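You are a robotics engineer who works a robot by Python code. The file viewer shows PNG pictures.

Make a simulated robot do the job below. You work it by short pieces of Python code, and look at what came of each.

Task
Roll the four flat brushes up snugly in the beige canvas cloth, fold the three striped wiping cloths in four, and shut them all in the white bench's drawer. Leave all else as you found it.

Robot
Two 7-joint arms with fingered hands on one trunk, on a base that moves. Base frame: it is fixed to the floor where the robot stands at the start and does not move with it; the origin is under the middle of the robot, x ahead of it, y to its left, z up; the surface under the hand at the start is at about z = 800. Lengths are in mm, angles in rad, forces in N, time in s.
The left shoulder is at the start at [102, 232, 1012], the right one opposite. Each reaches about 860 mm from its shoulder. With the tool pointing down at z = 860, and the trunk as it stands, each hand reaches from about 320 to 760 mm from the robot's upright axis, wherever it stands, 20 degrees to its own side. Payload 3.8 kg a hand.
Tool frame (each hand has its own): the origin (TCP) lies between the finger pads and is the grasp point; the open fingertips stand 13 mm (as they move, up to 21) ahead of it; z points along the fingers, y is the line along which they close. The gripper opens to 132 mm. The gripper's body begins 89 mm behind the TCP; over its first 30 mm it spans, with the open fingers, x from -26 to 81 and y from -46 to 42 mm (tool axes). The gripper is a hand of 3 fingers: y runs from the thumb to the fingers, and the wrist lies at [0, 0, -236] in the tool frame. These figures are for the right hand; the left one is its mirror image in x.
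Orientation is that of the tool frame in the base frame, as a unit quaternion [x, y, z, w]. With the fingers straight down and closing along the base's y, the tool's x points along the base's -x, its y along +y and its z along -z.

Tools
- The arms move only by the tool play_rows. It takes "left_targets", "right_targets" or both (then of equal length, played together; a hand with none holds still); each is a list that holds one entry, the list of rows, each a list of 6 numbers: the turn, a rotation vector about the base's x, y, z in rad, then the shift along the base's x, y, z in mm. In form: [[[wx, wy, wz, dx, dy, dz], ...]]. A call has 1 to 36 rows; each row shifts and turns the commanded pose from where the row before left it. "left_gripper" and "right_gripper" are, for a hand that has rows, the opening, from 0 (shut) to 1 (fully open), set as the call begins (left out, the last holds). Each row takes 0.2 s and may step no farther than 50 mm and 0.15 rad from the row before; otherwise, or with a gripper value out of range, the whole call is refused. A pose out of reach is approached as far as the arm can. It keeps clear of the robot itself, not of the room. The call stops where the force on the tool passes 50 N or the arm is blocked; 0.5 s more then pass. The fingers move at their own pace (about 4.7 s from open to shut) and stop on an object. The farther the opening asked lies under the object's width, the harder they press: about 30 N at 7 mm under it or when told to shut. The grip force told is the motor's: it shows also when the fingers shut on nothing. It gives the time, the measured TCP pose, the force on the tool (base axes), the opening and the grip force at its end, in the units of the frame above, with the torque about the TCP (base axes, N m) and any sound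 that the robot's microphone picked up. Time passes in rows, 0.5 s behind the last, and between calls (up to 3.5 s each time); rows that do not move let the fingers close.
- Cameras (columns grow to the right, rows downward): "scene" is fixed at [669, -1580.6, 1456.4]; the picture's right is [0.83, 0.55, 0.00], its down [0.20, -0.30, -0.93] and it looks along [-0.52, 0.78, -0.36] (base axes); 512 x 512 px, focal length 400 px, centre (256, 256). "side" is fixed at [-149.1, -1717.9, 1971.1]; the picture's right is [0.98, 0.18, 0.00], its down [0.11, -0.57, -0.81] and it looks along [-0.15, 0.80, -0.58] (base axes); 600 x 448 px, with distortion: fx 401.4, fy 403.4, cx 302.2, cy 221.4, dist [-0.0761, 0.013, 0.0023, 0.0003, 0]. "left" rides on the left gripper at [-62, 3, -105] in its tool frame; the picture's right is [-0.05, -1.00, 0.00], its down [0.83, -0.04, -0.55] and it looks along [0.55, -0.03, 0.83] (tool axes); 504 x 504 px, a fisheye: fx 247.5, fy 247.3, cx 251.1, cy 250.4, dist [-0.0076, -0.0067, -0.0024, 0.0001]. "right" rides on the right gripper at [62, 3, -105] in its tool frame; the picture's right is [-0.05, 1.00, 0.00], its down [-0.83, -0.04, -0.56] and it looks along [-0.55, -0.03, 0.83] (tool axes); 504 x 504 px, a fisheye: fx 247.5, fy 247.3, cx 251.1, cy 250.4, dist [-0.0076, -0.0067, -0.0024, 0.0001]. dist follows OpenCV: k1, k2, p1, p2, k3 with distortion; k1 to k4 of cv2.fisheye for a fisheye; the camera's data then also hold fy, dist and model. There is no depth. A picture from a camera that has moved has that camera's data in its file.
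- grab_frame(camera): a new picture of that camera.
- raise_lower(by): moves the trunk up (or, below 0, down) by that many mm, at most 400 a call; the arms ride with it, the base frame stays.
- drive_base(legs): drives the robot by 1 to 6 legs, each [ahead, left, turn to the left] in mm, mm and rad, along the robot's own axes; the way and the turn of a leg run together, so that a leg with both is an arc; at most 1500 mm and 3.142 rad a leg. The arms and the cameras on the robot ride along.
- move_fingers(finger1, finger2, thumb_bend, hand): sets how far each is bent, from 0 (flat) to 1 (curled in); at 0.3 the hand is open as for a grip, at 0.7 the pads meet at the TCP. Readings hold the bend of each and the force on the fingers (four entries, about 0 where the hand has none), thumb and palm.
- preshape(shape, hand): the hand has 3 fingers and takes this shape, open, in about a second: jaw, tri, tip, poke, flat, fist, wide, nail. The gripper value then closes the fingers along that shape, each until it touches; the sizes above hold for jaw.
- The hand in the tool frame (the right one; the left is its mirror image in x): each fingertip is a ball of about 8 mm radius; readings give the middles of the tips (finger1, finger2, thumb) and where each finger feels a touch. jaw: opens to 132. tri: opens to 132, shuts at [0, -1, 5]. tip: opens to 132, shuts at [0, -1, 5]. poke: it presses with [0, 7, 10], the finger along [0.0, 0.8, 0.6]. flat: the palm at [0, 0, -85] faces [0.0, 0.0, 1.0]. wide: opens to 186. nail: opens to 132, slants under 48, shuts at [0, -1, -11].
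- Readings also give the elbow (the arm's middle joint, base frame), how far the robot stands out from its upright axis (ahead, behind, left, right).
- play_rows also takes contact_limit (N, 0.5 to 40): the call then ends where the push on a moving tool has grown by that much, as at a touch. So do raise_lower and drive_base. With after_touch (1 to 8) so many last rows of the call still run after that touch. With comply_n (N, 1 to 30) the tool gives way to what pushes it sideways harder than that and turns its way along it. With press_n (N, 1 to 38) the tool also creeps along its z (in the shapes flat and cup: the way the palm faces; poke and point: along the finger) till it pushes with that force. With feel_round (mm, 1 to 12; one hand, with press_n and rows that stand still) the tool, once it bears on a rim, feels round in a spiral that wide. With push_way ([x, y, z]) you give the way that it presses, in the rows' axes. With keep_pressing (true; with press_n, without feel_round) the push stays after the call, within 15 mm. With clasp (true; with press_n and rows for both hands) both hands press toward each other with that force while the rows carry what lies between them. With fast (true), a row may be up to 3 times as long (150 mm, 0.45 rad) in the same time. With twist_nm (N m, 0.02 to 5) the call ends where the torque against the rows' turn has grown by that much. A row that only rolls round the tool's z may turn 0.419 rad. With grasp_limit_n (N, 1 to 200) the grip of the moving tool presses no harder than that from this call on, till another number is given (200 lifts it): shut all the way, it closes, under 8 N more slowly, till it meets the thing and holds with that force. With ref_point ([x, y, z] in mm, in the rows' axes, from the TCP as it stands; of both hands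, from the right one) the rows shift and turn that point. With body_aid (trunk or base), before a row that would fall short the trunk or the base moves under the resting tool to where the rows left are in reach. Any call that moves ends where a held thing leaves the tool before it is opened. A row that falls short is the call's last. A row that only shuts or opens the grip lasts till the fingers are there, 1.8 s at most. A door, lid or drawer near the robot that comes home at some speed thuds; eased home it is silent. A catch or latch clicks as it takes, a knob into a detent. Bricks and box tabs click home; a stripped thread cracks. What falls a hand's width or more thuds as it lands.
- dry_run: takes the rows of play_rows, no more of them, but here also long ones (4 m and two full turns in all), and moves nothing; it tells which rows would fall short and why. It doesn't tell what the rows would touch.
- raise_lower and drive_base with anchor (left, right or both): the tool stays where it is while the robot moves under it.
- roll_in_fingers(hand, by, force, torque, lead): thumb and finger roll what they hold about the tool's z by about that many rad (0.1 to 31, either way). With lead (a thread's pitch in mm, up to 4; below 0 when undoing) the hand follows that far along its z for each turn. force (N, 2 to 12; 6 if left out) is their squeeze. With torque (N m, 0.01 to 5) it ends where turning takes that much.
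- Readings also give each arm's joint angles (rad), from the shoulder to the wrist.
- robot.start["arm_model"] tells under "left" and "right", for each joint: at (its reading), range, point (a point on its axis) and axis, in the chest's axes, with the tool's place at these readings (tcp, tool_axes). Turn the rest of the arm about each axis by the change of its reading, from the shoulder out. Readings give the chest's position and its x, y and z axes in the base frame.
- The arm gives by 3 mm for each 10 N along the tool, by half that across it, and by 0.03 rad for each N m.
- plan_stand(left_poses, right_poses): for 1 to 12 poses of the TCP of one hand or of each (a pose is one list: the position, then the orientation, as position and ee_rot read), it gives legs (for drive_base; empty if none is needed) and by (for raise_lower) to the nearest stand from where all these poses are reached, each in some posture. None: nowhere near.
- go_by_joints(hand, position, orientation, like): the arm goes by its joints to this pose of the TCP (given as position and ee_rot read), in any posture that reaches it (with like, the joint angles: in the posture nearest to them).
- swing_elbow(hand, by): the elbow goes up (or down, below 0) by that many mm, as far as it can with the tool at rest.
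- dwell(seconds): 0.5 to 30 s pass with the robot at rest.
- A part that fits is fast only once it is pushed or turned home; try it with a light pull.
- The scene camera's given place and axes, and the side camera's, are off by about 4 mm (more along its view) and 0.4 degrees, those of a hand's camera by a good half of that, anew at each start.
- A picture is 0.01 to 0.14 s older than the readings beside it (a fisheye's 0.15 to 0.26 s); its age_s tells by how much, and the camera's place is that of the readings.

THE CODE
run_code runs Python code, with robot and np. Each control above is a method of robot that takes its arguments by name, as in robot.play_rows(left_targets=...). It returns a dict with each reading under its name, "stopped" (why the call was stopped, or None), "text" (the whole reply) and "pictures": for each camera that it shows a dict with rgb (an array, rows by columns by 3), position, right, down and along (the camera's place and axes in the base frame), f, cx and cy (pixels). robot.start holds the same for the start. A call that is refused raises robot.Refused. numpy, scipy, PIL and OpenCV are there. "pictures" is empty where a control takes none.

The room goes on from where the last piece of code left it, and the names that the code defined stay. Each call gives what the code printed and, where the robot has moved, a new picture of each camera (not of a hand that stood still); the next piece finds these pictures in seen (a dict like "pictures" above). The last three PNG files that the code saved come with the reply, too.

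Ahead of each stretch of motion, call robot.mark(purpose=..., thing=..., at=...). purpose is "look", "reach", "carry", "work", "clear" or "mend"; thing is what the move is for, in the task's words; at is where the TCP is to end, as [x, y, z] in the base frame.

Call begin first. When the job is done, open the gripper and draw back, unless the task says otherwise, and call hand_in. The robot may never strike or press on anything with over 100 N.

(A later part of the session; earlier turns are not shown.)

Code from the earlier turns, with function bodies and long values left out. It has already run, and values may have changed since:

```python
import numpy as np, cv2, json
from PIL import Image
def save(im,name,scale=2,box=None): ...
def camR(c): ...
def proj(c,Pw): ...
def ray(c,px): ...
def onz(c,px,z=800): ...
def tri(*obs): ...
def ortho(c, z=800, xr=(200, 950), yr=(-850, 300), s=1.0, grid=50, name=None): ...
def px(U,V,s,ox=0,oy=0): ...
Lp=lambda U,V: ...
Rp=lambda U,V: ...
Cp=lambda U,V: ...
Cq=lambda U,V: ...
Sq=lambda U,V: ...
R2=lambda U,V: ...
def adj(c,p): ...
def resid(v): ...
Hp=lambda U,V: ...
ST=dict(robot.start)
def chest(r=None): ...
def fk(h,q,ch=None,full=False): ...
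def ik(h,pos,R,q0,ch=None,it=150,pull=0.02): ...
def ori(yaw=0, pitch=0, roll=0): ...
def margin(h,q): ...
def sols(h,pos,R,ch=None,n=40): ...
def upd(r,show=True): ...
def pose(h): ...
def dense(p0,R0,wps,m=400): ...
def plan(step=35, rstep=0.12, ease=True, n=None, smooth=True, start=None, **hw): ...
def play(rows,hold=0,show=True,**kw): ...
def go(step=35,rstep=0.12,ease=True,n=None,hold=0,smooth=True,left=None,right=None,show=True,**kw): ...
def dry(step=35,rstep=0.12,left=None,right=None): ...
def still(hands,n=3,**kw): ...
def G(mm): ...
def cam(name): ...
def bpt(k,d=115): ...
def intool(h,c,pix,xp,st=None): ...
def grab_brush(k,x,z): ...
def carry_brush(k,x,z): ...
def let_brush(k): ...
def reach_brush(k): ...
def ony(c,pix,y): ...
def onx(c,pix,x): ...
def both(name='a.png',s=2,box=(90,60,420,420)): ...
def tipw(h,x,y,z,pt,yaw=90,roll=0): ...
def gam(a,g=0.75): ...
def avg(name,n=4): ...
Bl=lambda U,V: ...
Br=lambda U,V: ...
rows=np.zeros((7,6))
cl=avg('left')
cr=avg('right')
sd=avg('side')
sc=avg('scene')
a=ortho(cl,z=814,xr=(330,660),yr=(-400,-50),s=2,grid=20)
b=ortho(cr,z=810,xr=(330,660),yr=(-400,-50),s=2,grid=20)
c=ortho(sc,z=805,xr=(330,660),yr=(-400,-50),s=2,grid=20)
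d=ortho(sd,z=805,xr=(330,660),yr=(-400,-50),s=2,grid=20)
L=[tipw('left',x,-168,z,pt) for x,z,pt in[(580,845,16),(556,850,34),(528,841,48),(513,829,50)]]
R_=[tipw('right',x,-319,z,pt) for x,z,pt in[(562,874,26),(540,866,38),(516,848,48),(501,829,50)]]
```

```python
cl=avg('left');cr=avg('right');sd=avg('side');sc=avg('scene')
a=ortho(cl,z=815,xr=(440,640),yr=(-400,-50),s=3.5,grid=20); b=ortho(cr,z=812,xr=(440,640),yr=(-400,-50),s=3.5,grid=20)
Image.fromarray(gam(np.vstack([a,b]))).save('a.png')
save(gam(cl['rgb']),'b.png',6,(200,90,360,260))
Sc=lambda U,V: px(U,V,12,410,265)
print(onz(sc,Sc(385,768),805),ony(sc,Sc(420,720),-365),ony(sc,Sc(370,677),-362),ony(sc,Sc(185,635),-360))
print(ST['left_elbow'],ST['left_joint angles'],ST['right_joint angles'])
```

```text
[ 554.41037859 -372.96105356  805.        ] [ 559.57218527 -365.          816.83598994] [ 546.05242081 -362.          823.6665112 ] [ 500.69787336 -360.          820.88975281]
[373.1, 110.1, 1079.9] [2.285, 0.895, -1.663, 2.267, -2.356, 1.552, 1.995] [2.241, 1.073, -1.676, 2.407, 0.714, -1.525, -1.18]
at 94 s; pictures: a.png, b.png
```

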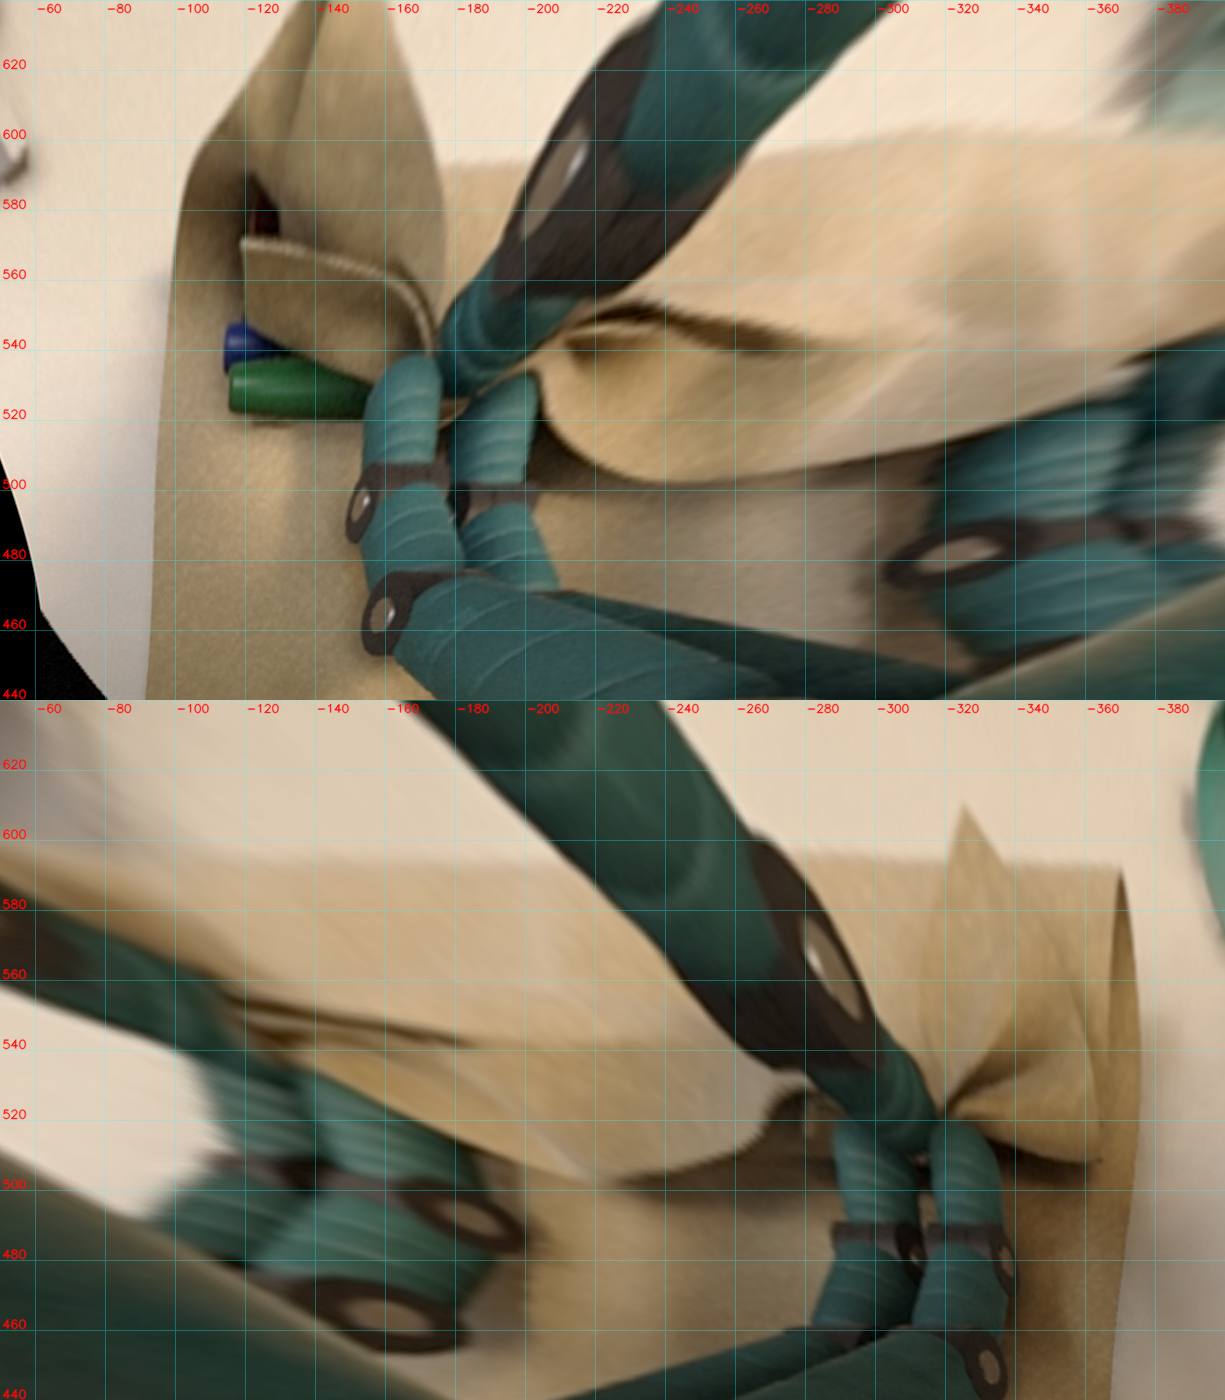

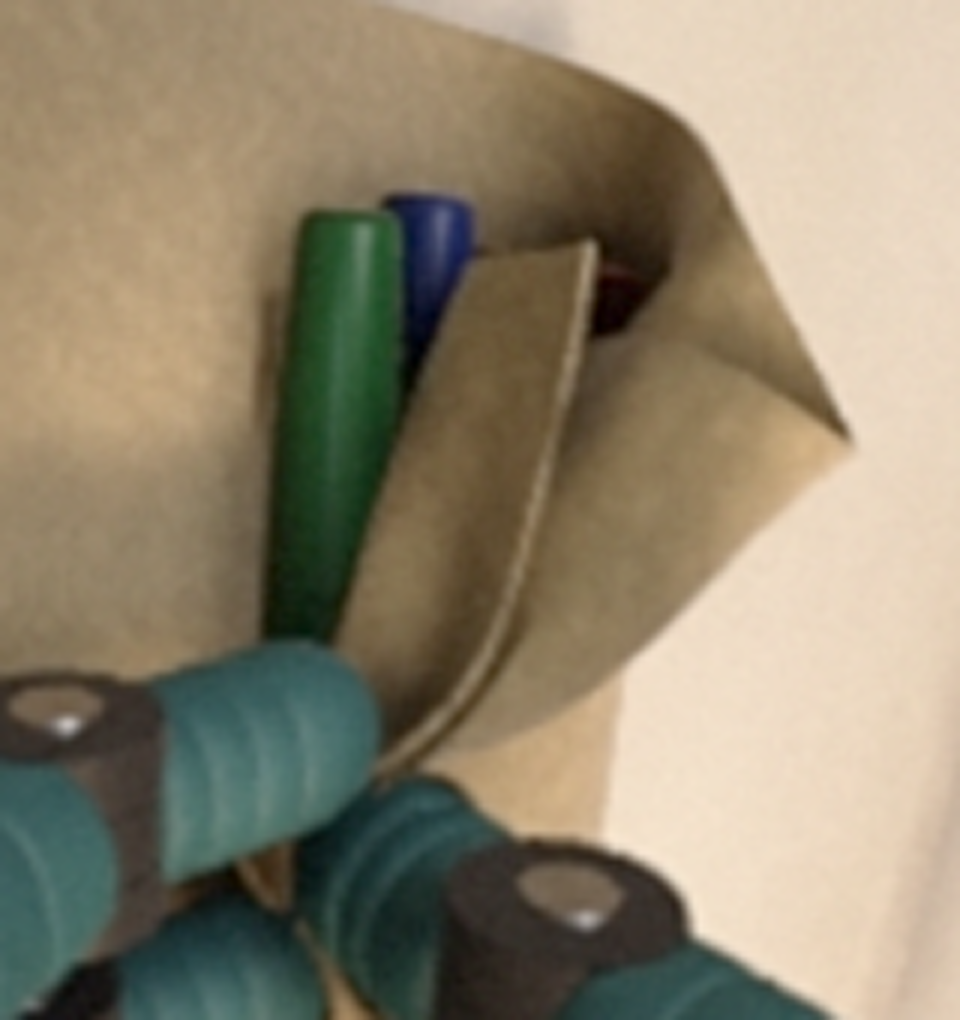

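```python
robot.mark(purpose='clear',thing='beige canvas cloth',at=[485,-168,838])
rows=np.array([[0,0,0,1,0,0],[0,0,0,0,0,1],[0,0,0,-2,0,2],[0,0,0,-5,0,1],[0,0,0,-8,0,0.5],[0,0,0,-8,0,1]],float)
play({'left':rows},left_gripper=G(20))
both('a.png',box=(60,20,420,420),s=2.1)
save(avg('scene'),'b.png',12,(410,265,500,345))
```

```text
t=95.1 stop=None
 l p=[486.6, -167.1, 836.5] F=[0.4, -0.2, 0.4] open=21.2 g=0.0
 r p=[496.8, -319.3, 828.5] F=[-0.1, 0.4, 0.2] open=0.0 g=25.4
at 95 s; pictures: scene, left, side, a.png, b.png
```

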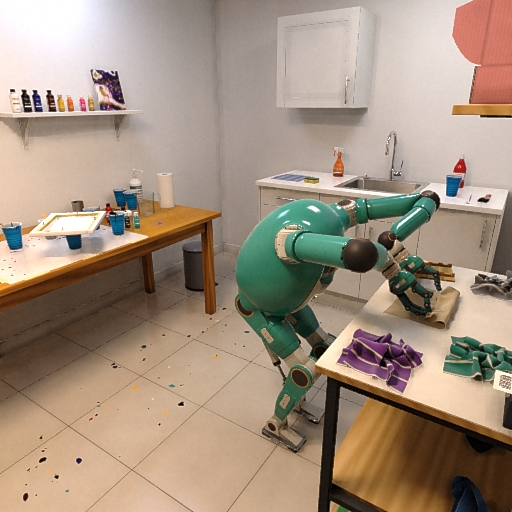

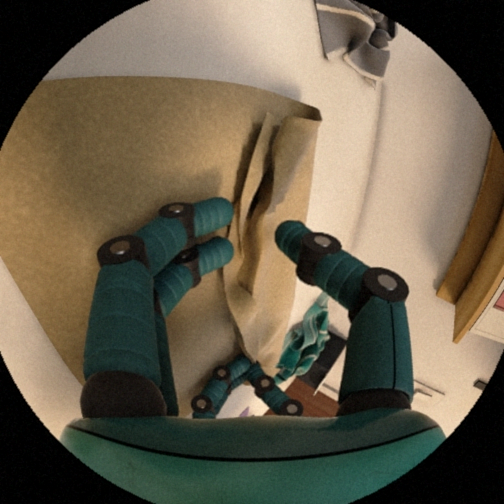

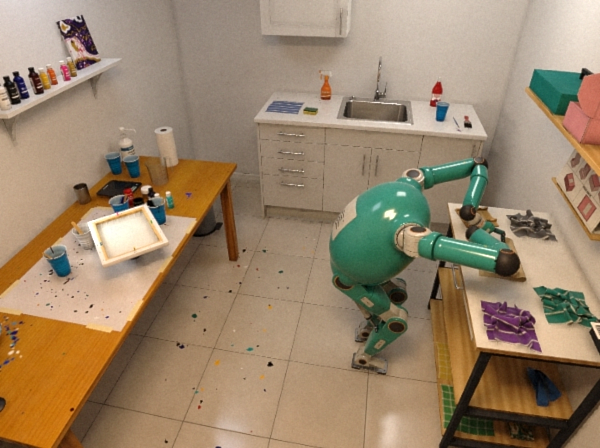

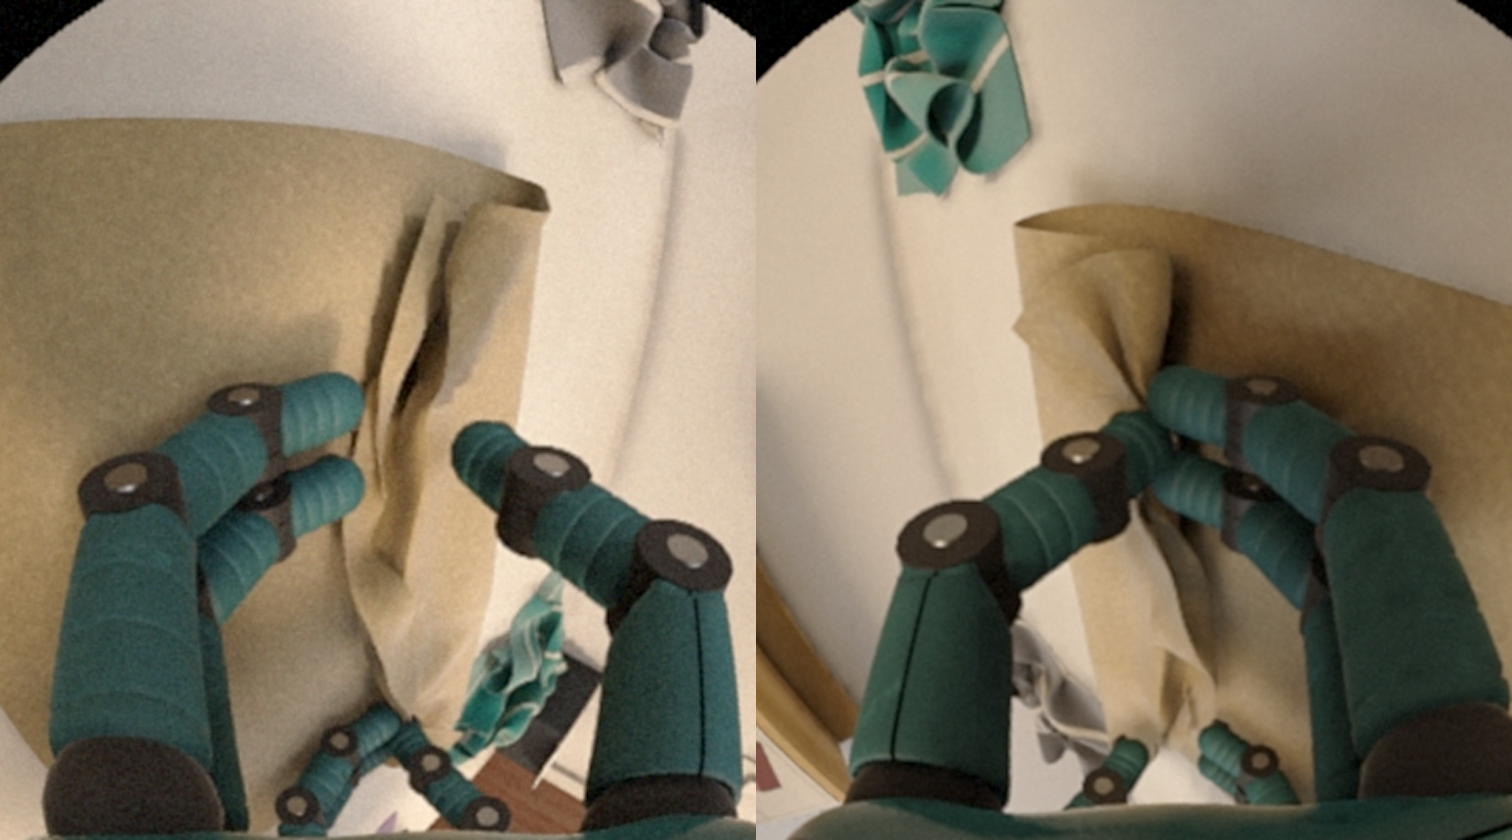

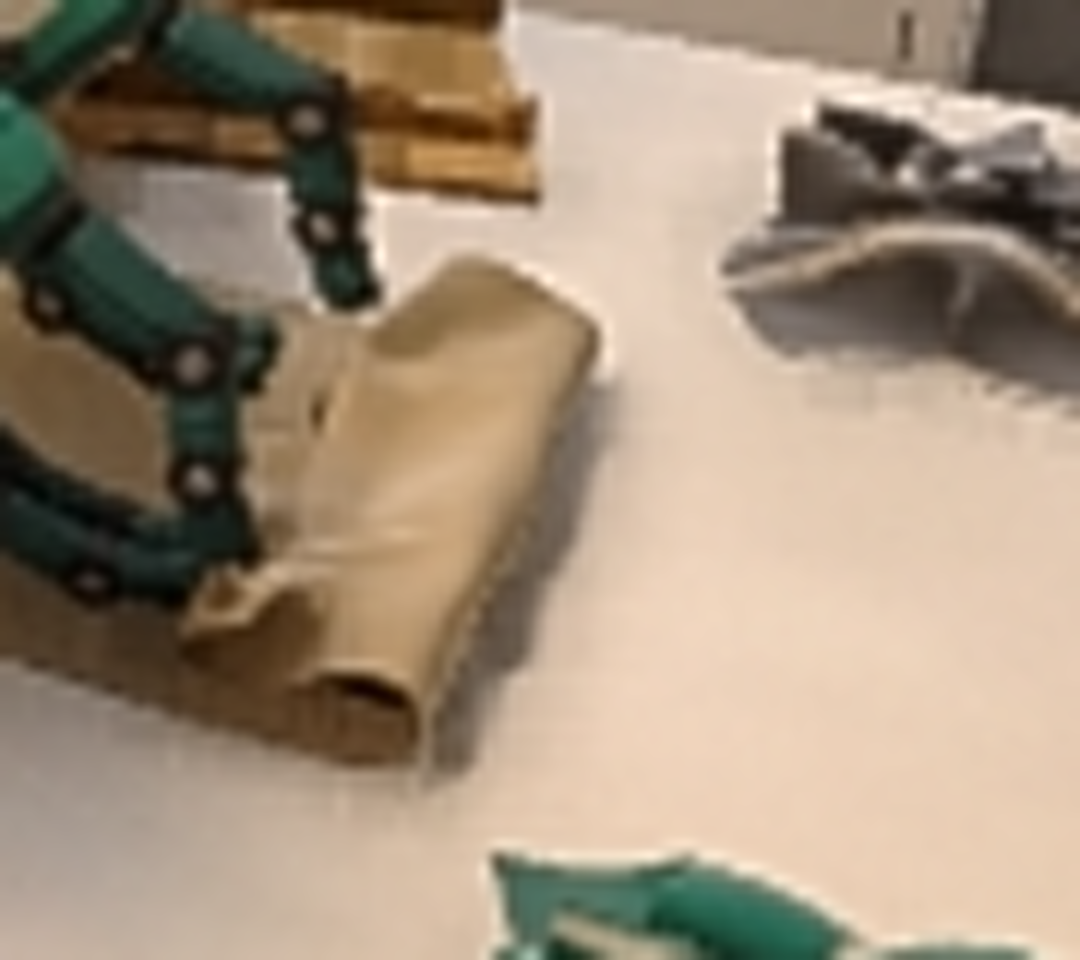

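```python
cr=cam('right')
for n,pp,xp in[('f tip',(261,211),12),('f dip',(301,205),22),('f pip',(356,238),22),('t dip',(214,236),10),('t pip',(149,272),10)]:
    print(n,intool('right',cr,pp,xp))
c1,Rc1=chest()
for bx in(-120,-160):
  for h,y in(('left',-150),('right',-265)):
    q=ST[h+'_joint angles']; s=''
    for x,z,pt in[(590,840,52),(470,836,52),(360,845,52),(540,823,0),(370,823,0)]:
        q,ep,er,el=ik(h,np.array([x,y,z]),ori(90,pt),q,(c1+[bx,0,0],Rc1)); s+=' | %d: j4 %.2f m %.2f e %.0f'%(x,q[3],margin(h,q),ep)
    print(bx,h,s)
robot.mark(purpose='work',thing='beige canvas cloth',at=[497,-319,828])
r=upd(robot.drive_base(legs=[[-140,0,0]],anchor='both'))
print(ST['robot x, y, heading'],ST['left_joint angles'],ST['right_joint angles'])
cl=avg('left');cr=avg('right')
a=ortho(cl,z=810,xr=(440,640),yr=(-400,-50),s=3.5,grid=20); b=ortho(cr,z=806,xr=(440,640),yr=(-400,-50),s=3.5,grid=20)
Image.fromarray(gam(np.vstack([a,b]))).save('a.png')
```

```text
f tip [12.   5.9  4.3]
f dip [ 22.   21.8 -12.9]
f pip [ 22.   35.5 -39.9]
t dip [ 10.  -14.8 -14.2]
t pip [ 10.  -36.6 -37.8]
-120 left  | 590: j4 1.56 m 0.53 e 0 | 470: j4 2.05 m 0.44 e 0 | 360: j4 2.41 m 0.10 e 0 | 540: j4 0.55 m 0.42 e 0 | 370: j4 1.71 m 0.56 e 0
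-120 right  | 590: j4 1.53 m 0.74 e 0 | 470: j4 2.01 m 0.50 e 0 | 360: j4 2.36 m 0.15 e 0 | 540: j4 0.42 m 0.38 e 0 | 370: j4 1.67 m 0.52 e 0
-160 left  | 590: j4 1.36 m 0.59 e 0 | 470: j4 1.91 m 0.46 e 0 | 360: j4 2.29 m 0.22 e 0 | 540: j4 0.35 m 0.32 e 26 | 370: j4 1.52 m 0.55 e 0
-160 right  | 590: j4 1.32 m 0.75 e 0 | 470: j4 1.87 m 0.65 e 0 | 360: j4 2.25 m 0.27 e 0 | 540: j4 0.32 m 0.29 e 31 | 370: j4 1.48 m 0.50 e 0
t=98.3 stop=None
 l p=[487.0, -168.1, 836.9] F=[0.0, -0.2, 0.1] open=20.9 g=0.1
 r p=[497.1, -319.3, 828.9] F=[-0.3, 0.3, 0.0] open=0.0 g=24.3
[-165.8, -220.9, -0.004] [2.258, 0.888, -1.662, 1.862, -2.332, 1.272, 1.712] [2.217, 1.021, -1.677, 1.908, 0.761, -1.19, -1.482]
at 98 s; pictures: scene, side, a.png
```

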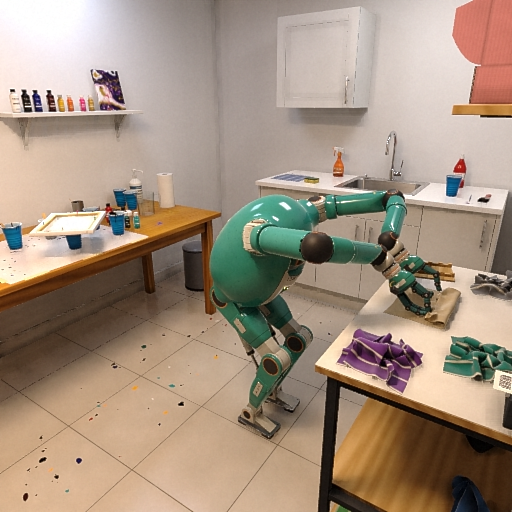

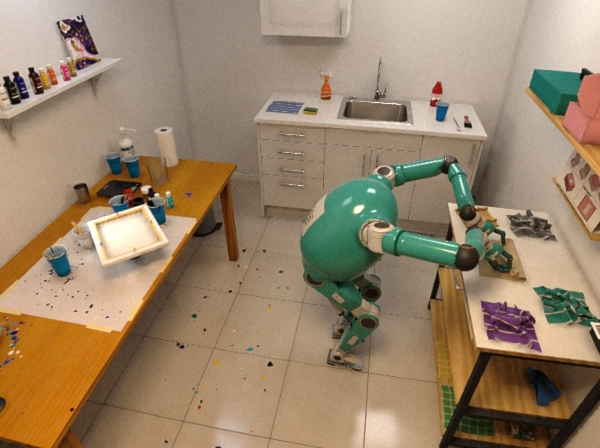

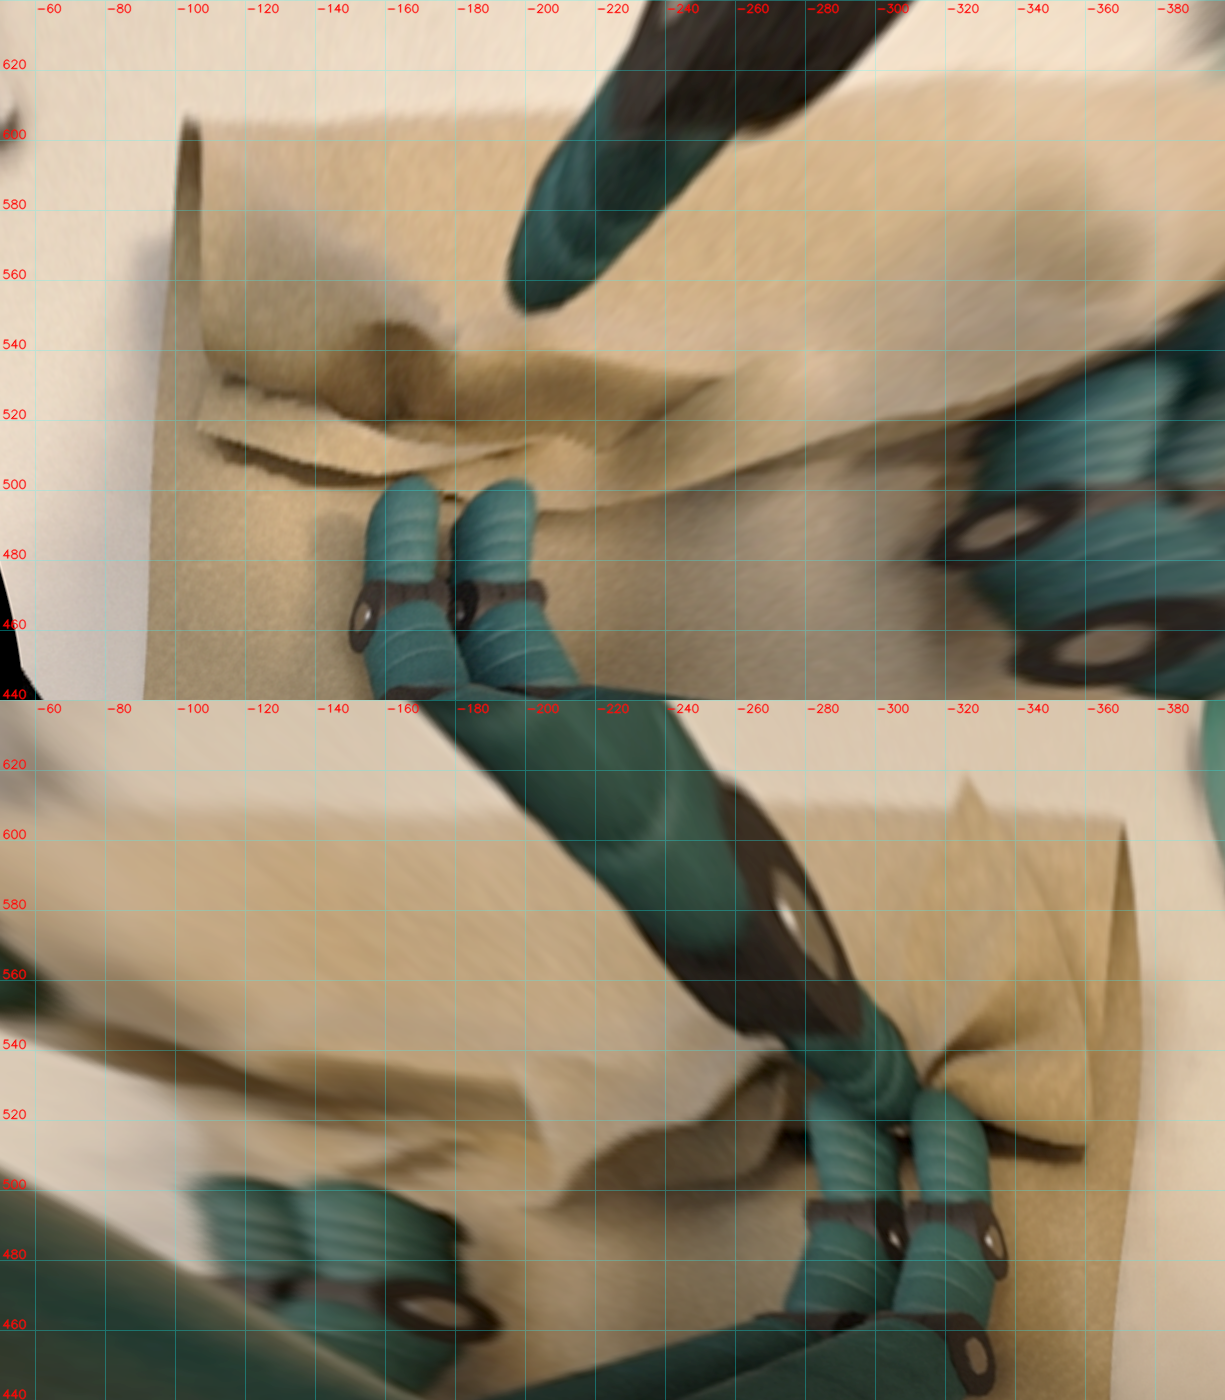

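```python
robot.mark(purpose='clear',thing='beige canvas cloth',at=[468,-300,834])
rows=np.array([[0,0,0,1,0,0],[0,0,0,0,0,1],[0,0,0,-2,0,2],[0,0,0,-6,0,1],[0,0,0,-10,0,0.5],[0,0,0,-10,6,1],[0,0,0,-4,10,0]],float)
play({'right':rows},right_gripper=G(20))
both('a.png',box=(60,20,420,420),s=2.1)
save(avg('scene'),'b.png',12,(400,265,490,345))
cl=avg('left');cr=avg('right')
a=ortho(cl,z=810,xr=(440,640),yr=(-400,-50),s=3.5,grid=20); b=ortho(cr,z=806,xr=(440,640),yr=(-400,-50),s=3.5,grid=20)
Image.fromarray(gam(np.vstack([a,b]))).save('c.png')
```

```text
t=100.1 stop=None
 l p=[487.3, -168.0, 836.7] F=[0.1, -0.1, -0.2] open=20.9 g=0.1
 r p=[466.0, -303.6, 834.2] F=[-0.2, 0.2, -0.2] open=21.1 g=0.0
at 100 s; pictures: scene, right, side, a.png, b.png, c.png
```

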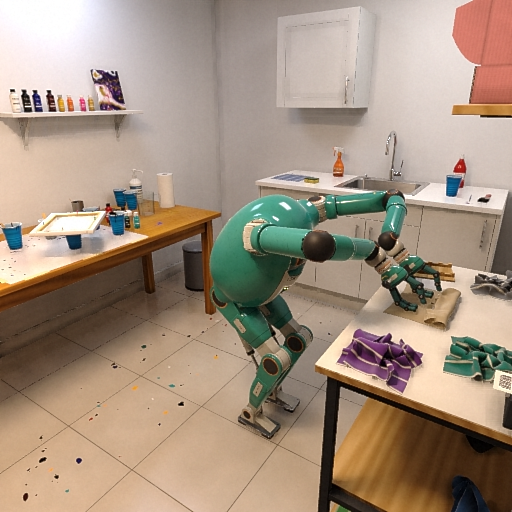

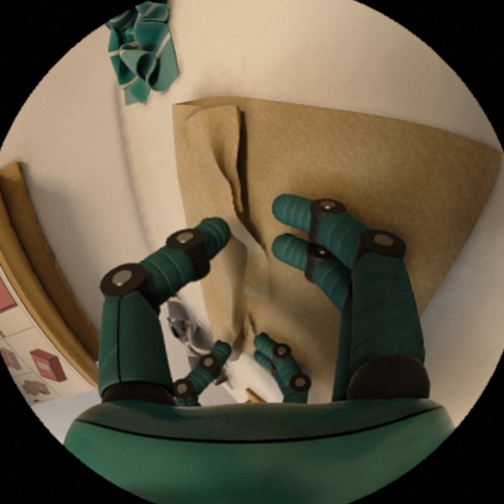

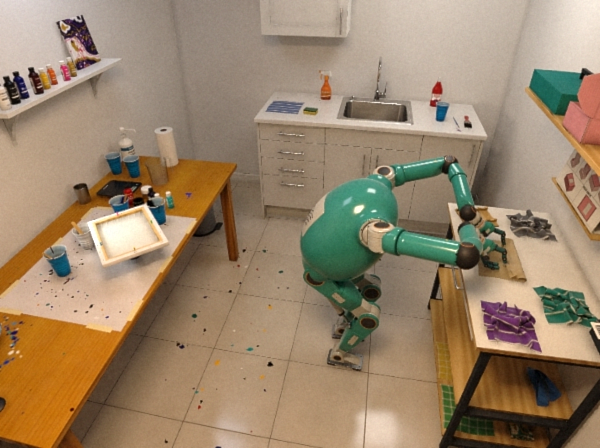

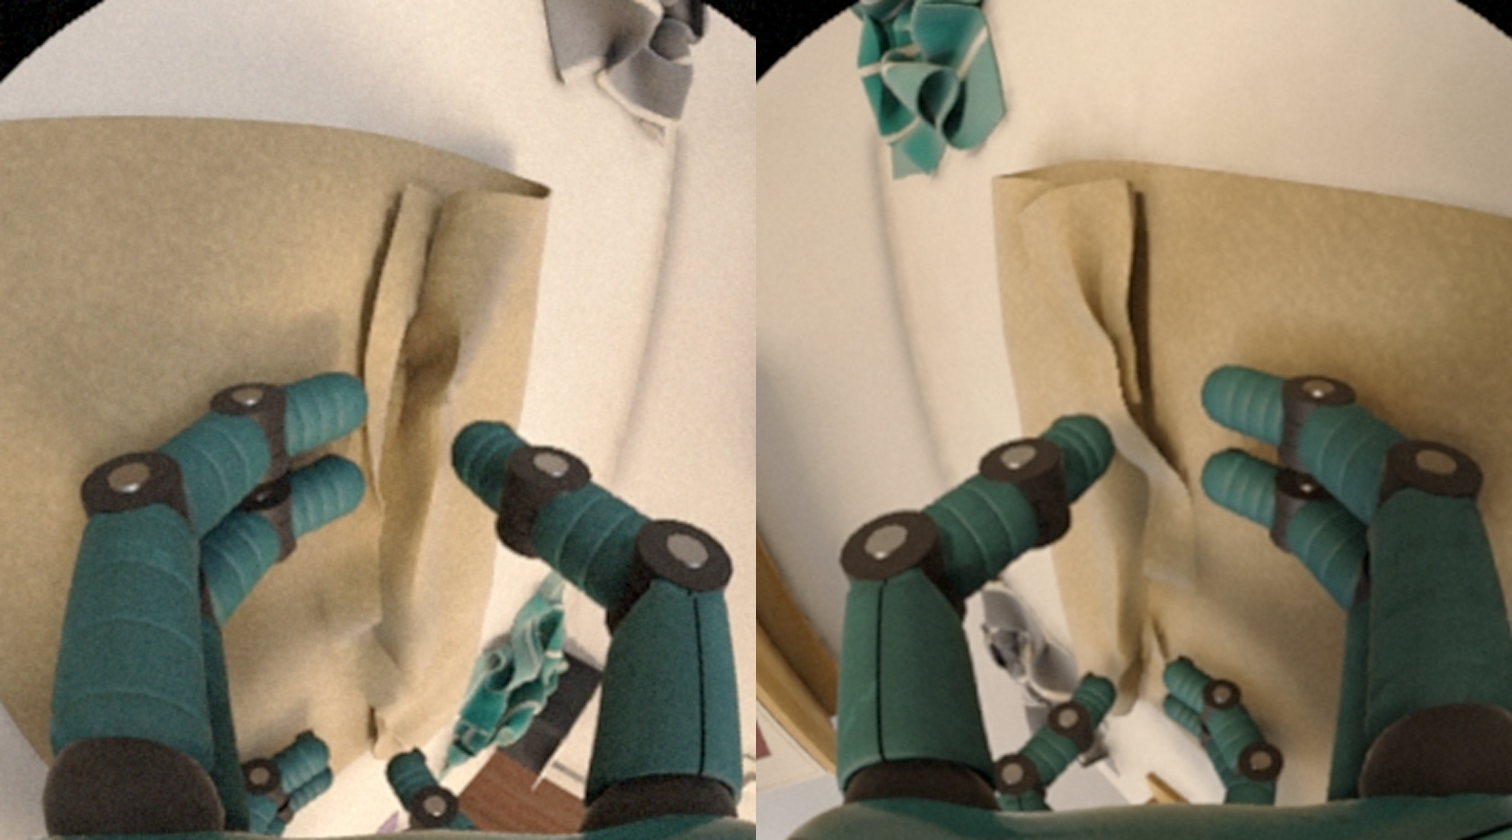

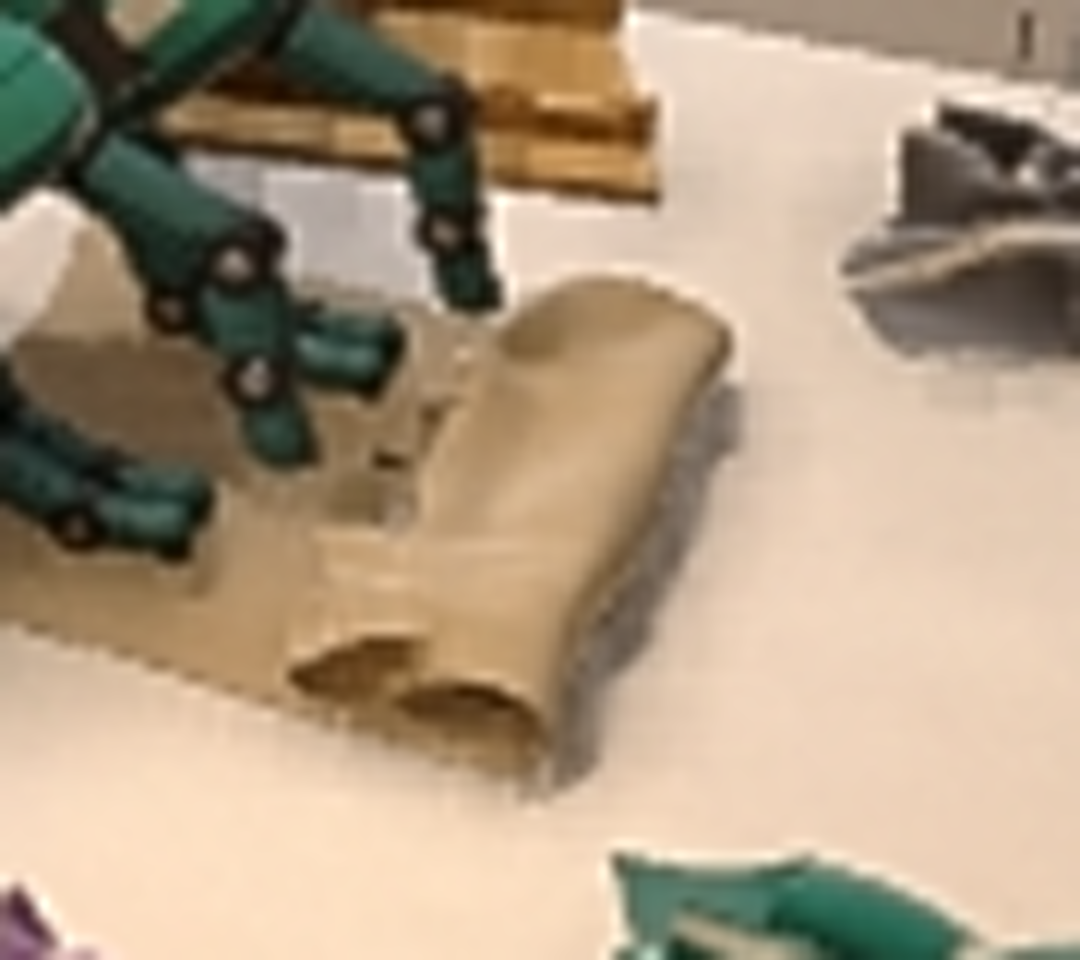

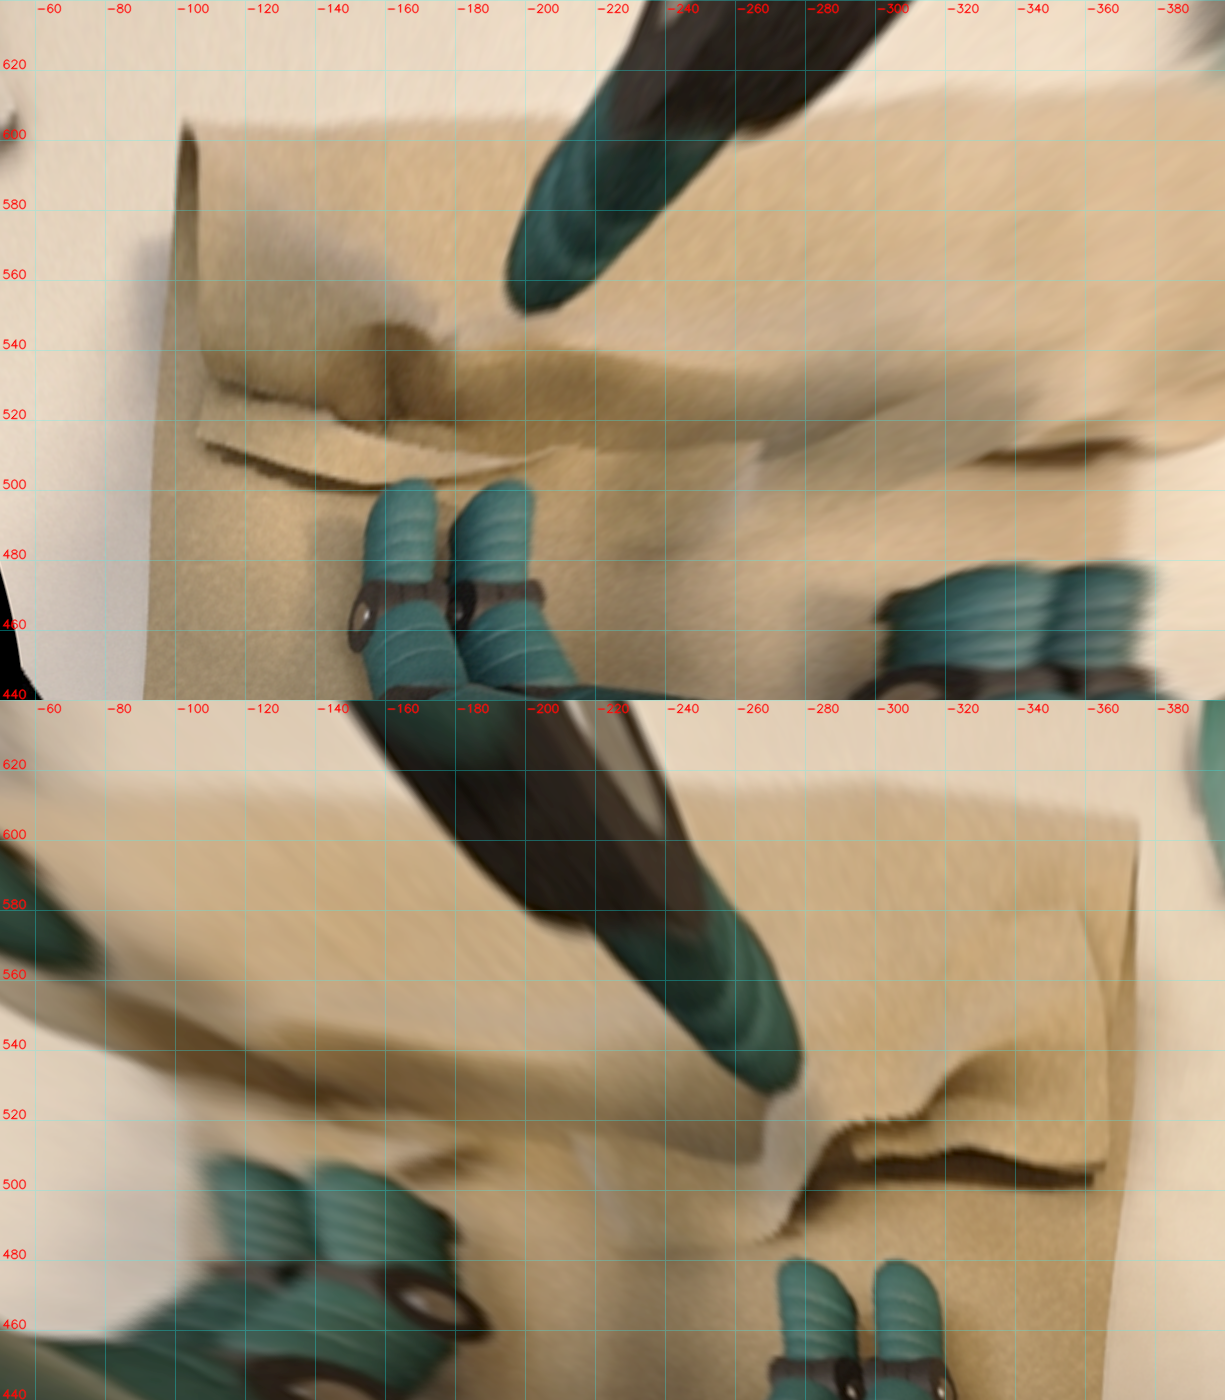

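```python
sc=avg('scene'); sd=avg('side')
Image.fromarray(np.hstack([ortho(sc,z=805,xr=(300,620),yr=(-400,-50),s=2,grid=20),ortho(sd,z=805,xr=(300,620),yr=(-400,-50),s=2,grid=20)])).save('c.png')
L=[([505,-165,868],ori(90,54)),([555,-160,878],ori(90,58)),([584,-158,866],ori(90,58))]
R_=[([490,-292,864],ori(90,54)),([550,-280,874],ori(90,58)),([584,-276,862],ori(90,58))]
dry(left=L+[([584,-158,845],None),([480,-158,845],None)],right=R_+[([584,-276,845],None),([480,-276,845],None)],step=25)
robot.mark(purpose='reach',thing='beige canvas cloth',at=[584,-158,855])
go(left=L,right=R_,step=25)
r=still(['left','right'],8,press_n=2.5,push_way=[0,0,-1])
both('a.png',box=(60,20,420,420),s=2.1)
save(avg('scene'),'b.png',12,(400,260,490,345))
```

```text
13 rows: every row is in reach
left fingertips at the last pose, as now bent (base frame): [[475.0, -146.0, 827.0], [475.0, -170.0, 827.0], [494.0, -158.0, 859.0]]
right fingertips at the last pose, as now bent (base frame): [[475.0, -288.0, 827.0], [475.0, -264.0, 827.0], [495.0, -276.0, 860.0]]
t=102.1 stop=None
 l p=[584.5, -158.1, 866.2] F=[0.3, -0.2, 0.1] open=20.9 g=0.0
 r p=[585.0, -275.7, 861.5] F=[-0.2, 0.1, 0.0] open=21.1 g=0.0
t=104.2 stop=None
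 l p=[583.9, -158.1, 860.4] F=[1.1, -0.2, 2.3] open=19.6 g=0.1
 r p=[583.9, -275.9, 858.6] F=[0.2, 0.2, 3.2] open=20.2 g=0.2
at 104 s; pictures: scene, right, left, side, c.png, a.png, b.png
```

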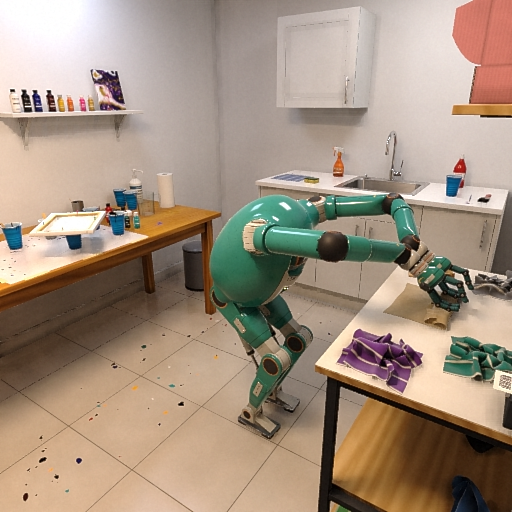

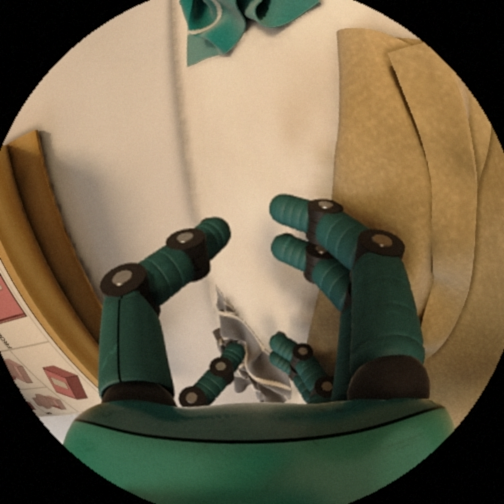

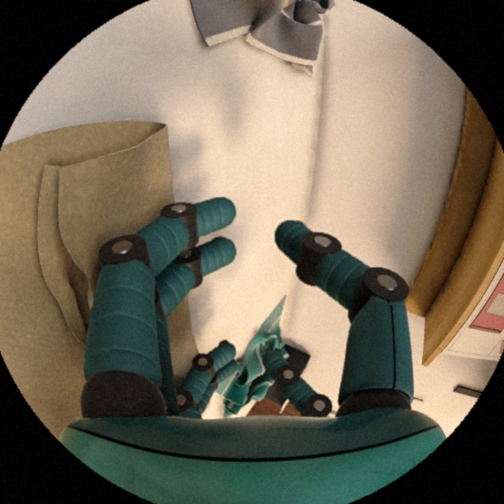

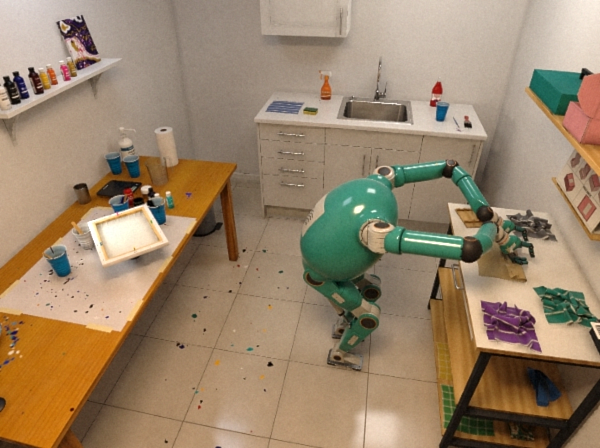

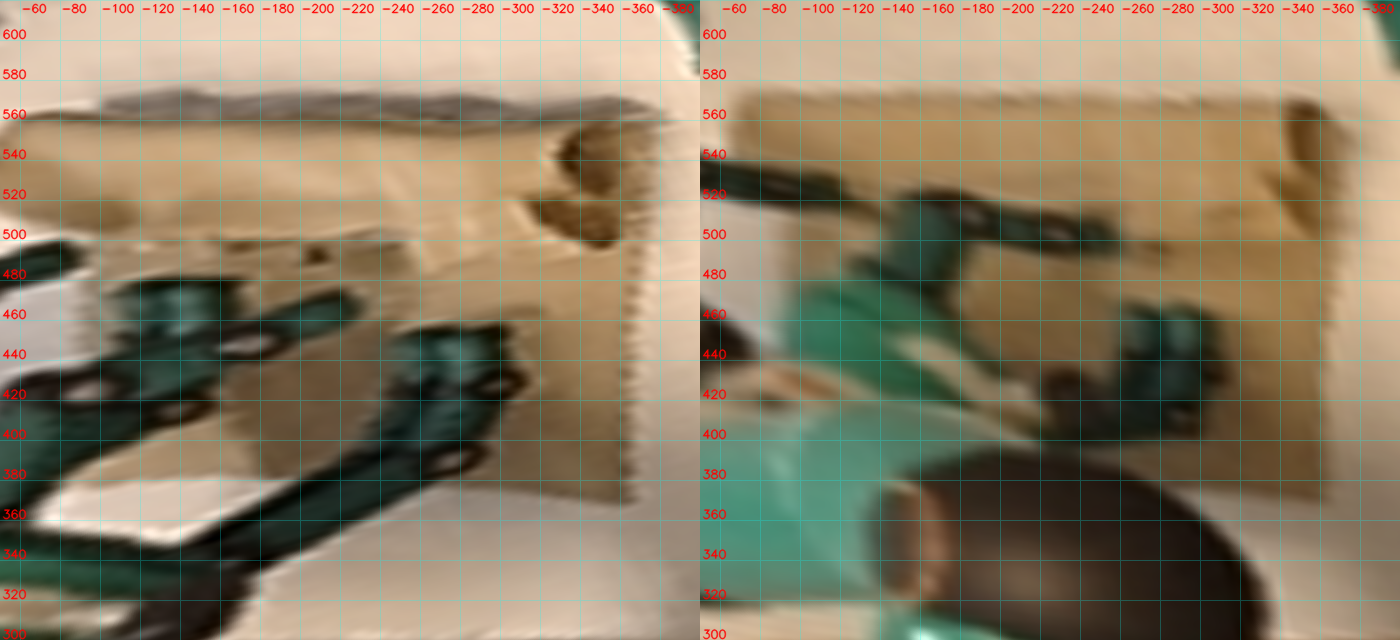

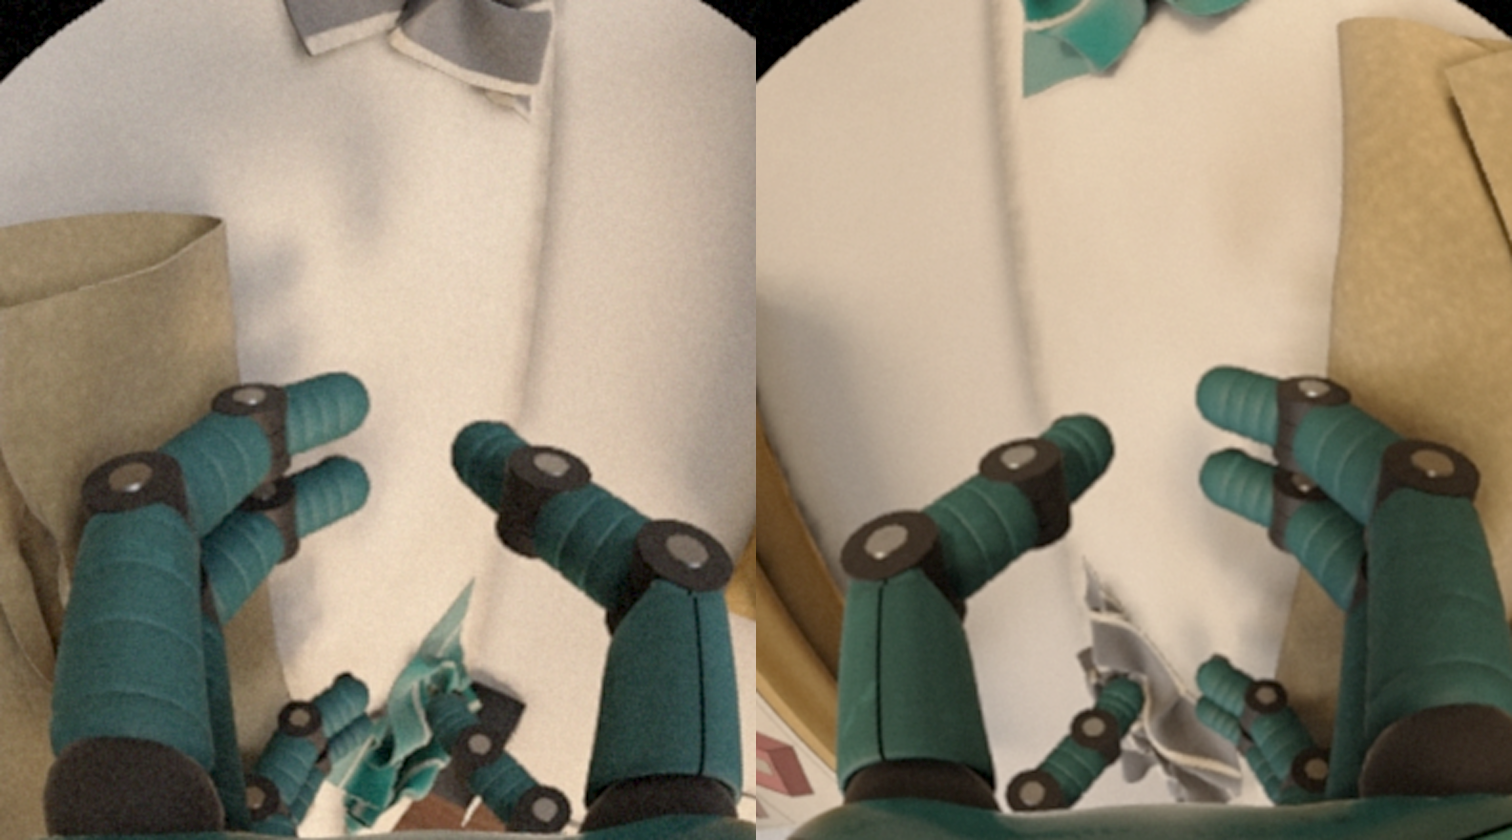

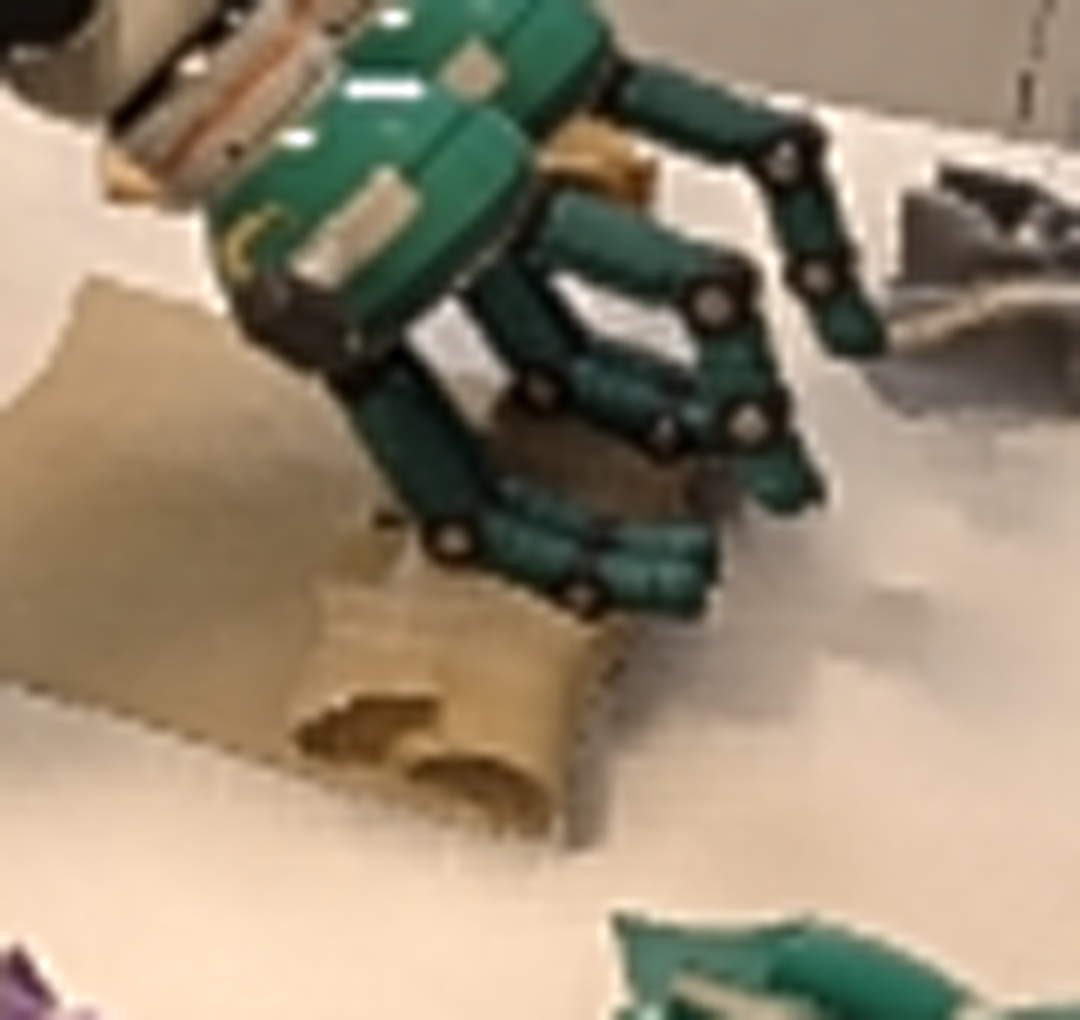

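```python
def roll(D,step=5,f=2.5,dz=0):
    n=int(round(D/step)); rows=np.zeros((n,6)); rows[:,3]=-D/n; rows[:,5]=dz/n
    p,_=pose('left'); robot.mark(purpose='work',thing='beige canvas cloth',at=[p[0]-D,p[1],p[2]])
    return play({'left':rows,'right':rows},press_n=f,push_way=[0,0,-1])
def full(name='a.png',s=1.5):
    cl=avg('left',3);cr=avg('right',3)
    im=cv2.resize(np.hstack([cl['rgb'],cr['rgb']]),None,fx=s,fy=s,interpolation=cv2.INTER_CUBIC)
    Image.fromarray(gam(im)).save(name); return cl,cr
roll(40)
cl,cr=full()
save(avg('scene'),'b.png',12,(390,260,480,345))
a=ortho(cl,z=810,xr=(420,620),yr=(-400,-50),s=3,grid=20); b=ortho(cr,z=806,xr=(420,620),yr=(-400,-50),s=3,grid=20)
Image.fromarray(gam(np.vstack([a,b]))).save('c.png')
```

```text
t=106.3 stop=None
 l p=[544.4, -158.1, 859.3] F=[0.5, -0.3, 0.0] open=22.3 g=0.0
 r p=[544.6, -275.3, 859.7] F=[0.6, 0.5, 2.7] open=20.9 g=0.0
at 106 s; pictures: scene, right, left, side, a.png, b.png, c.png
```

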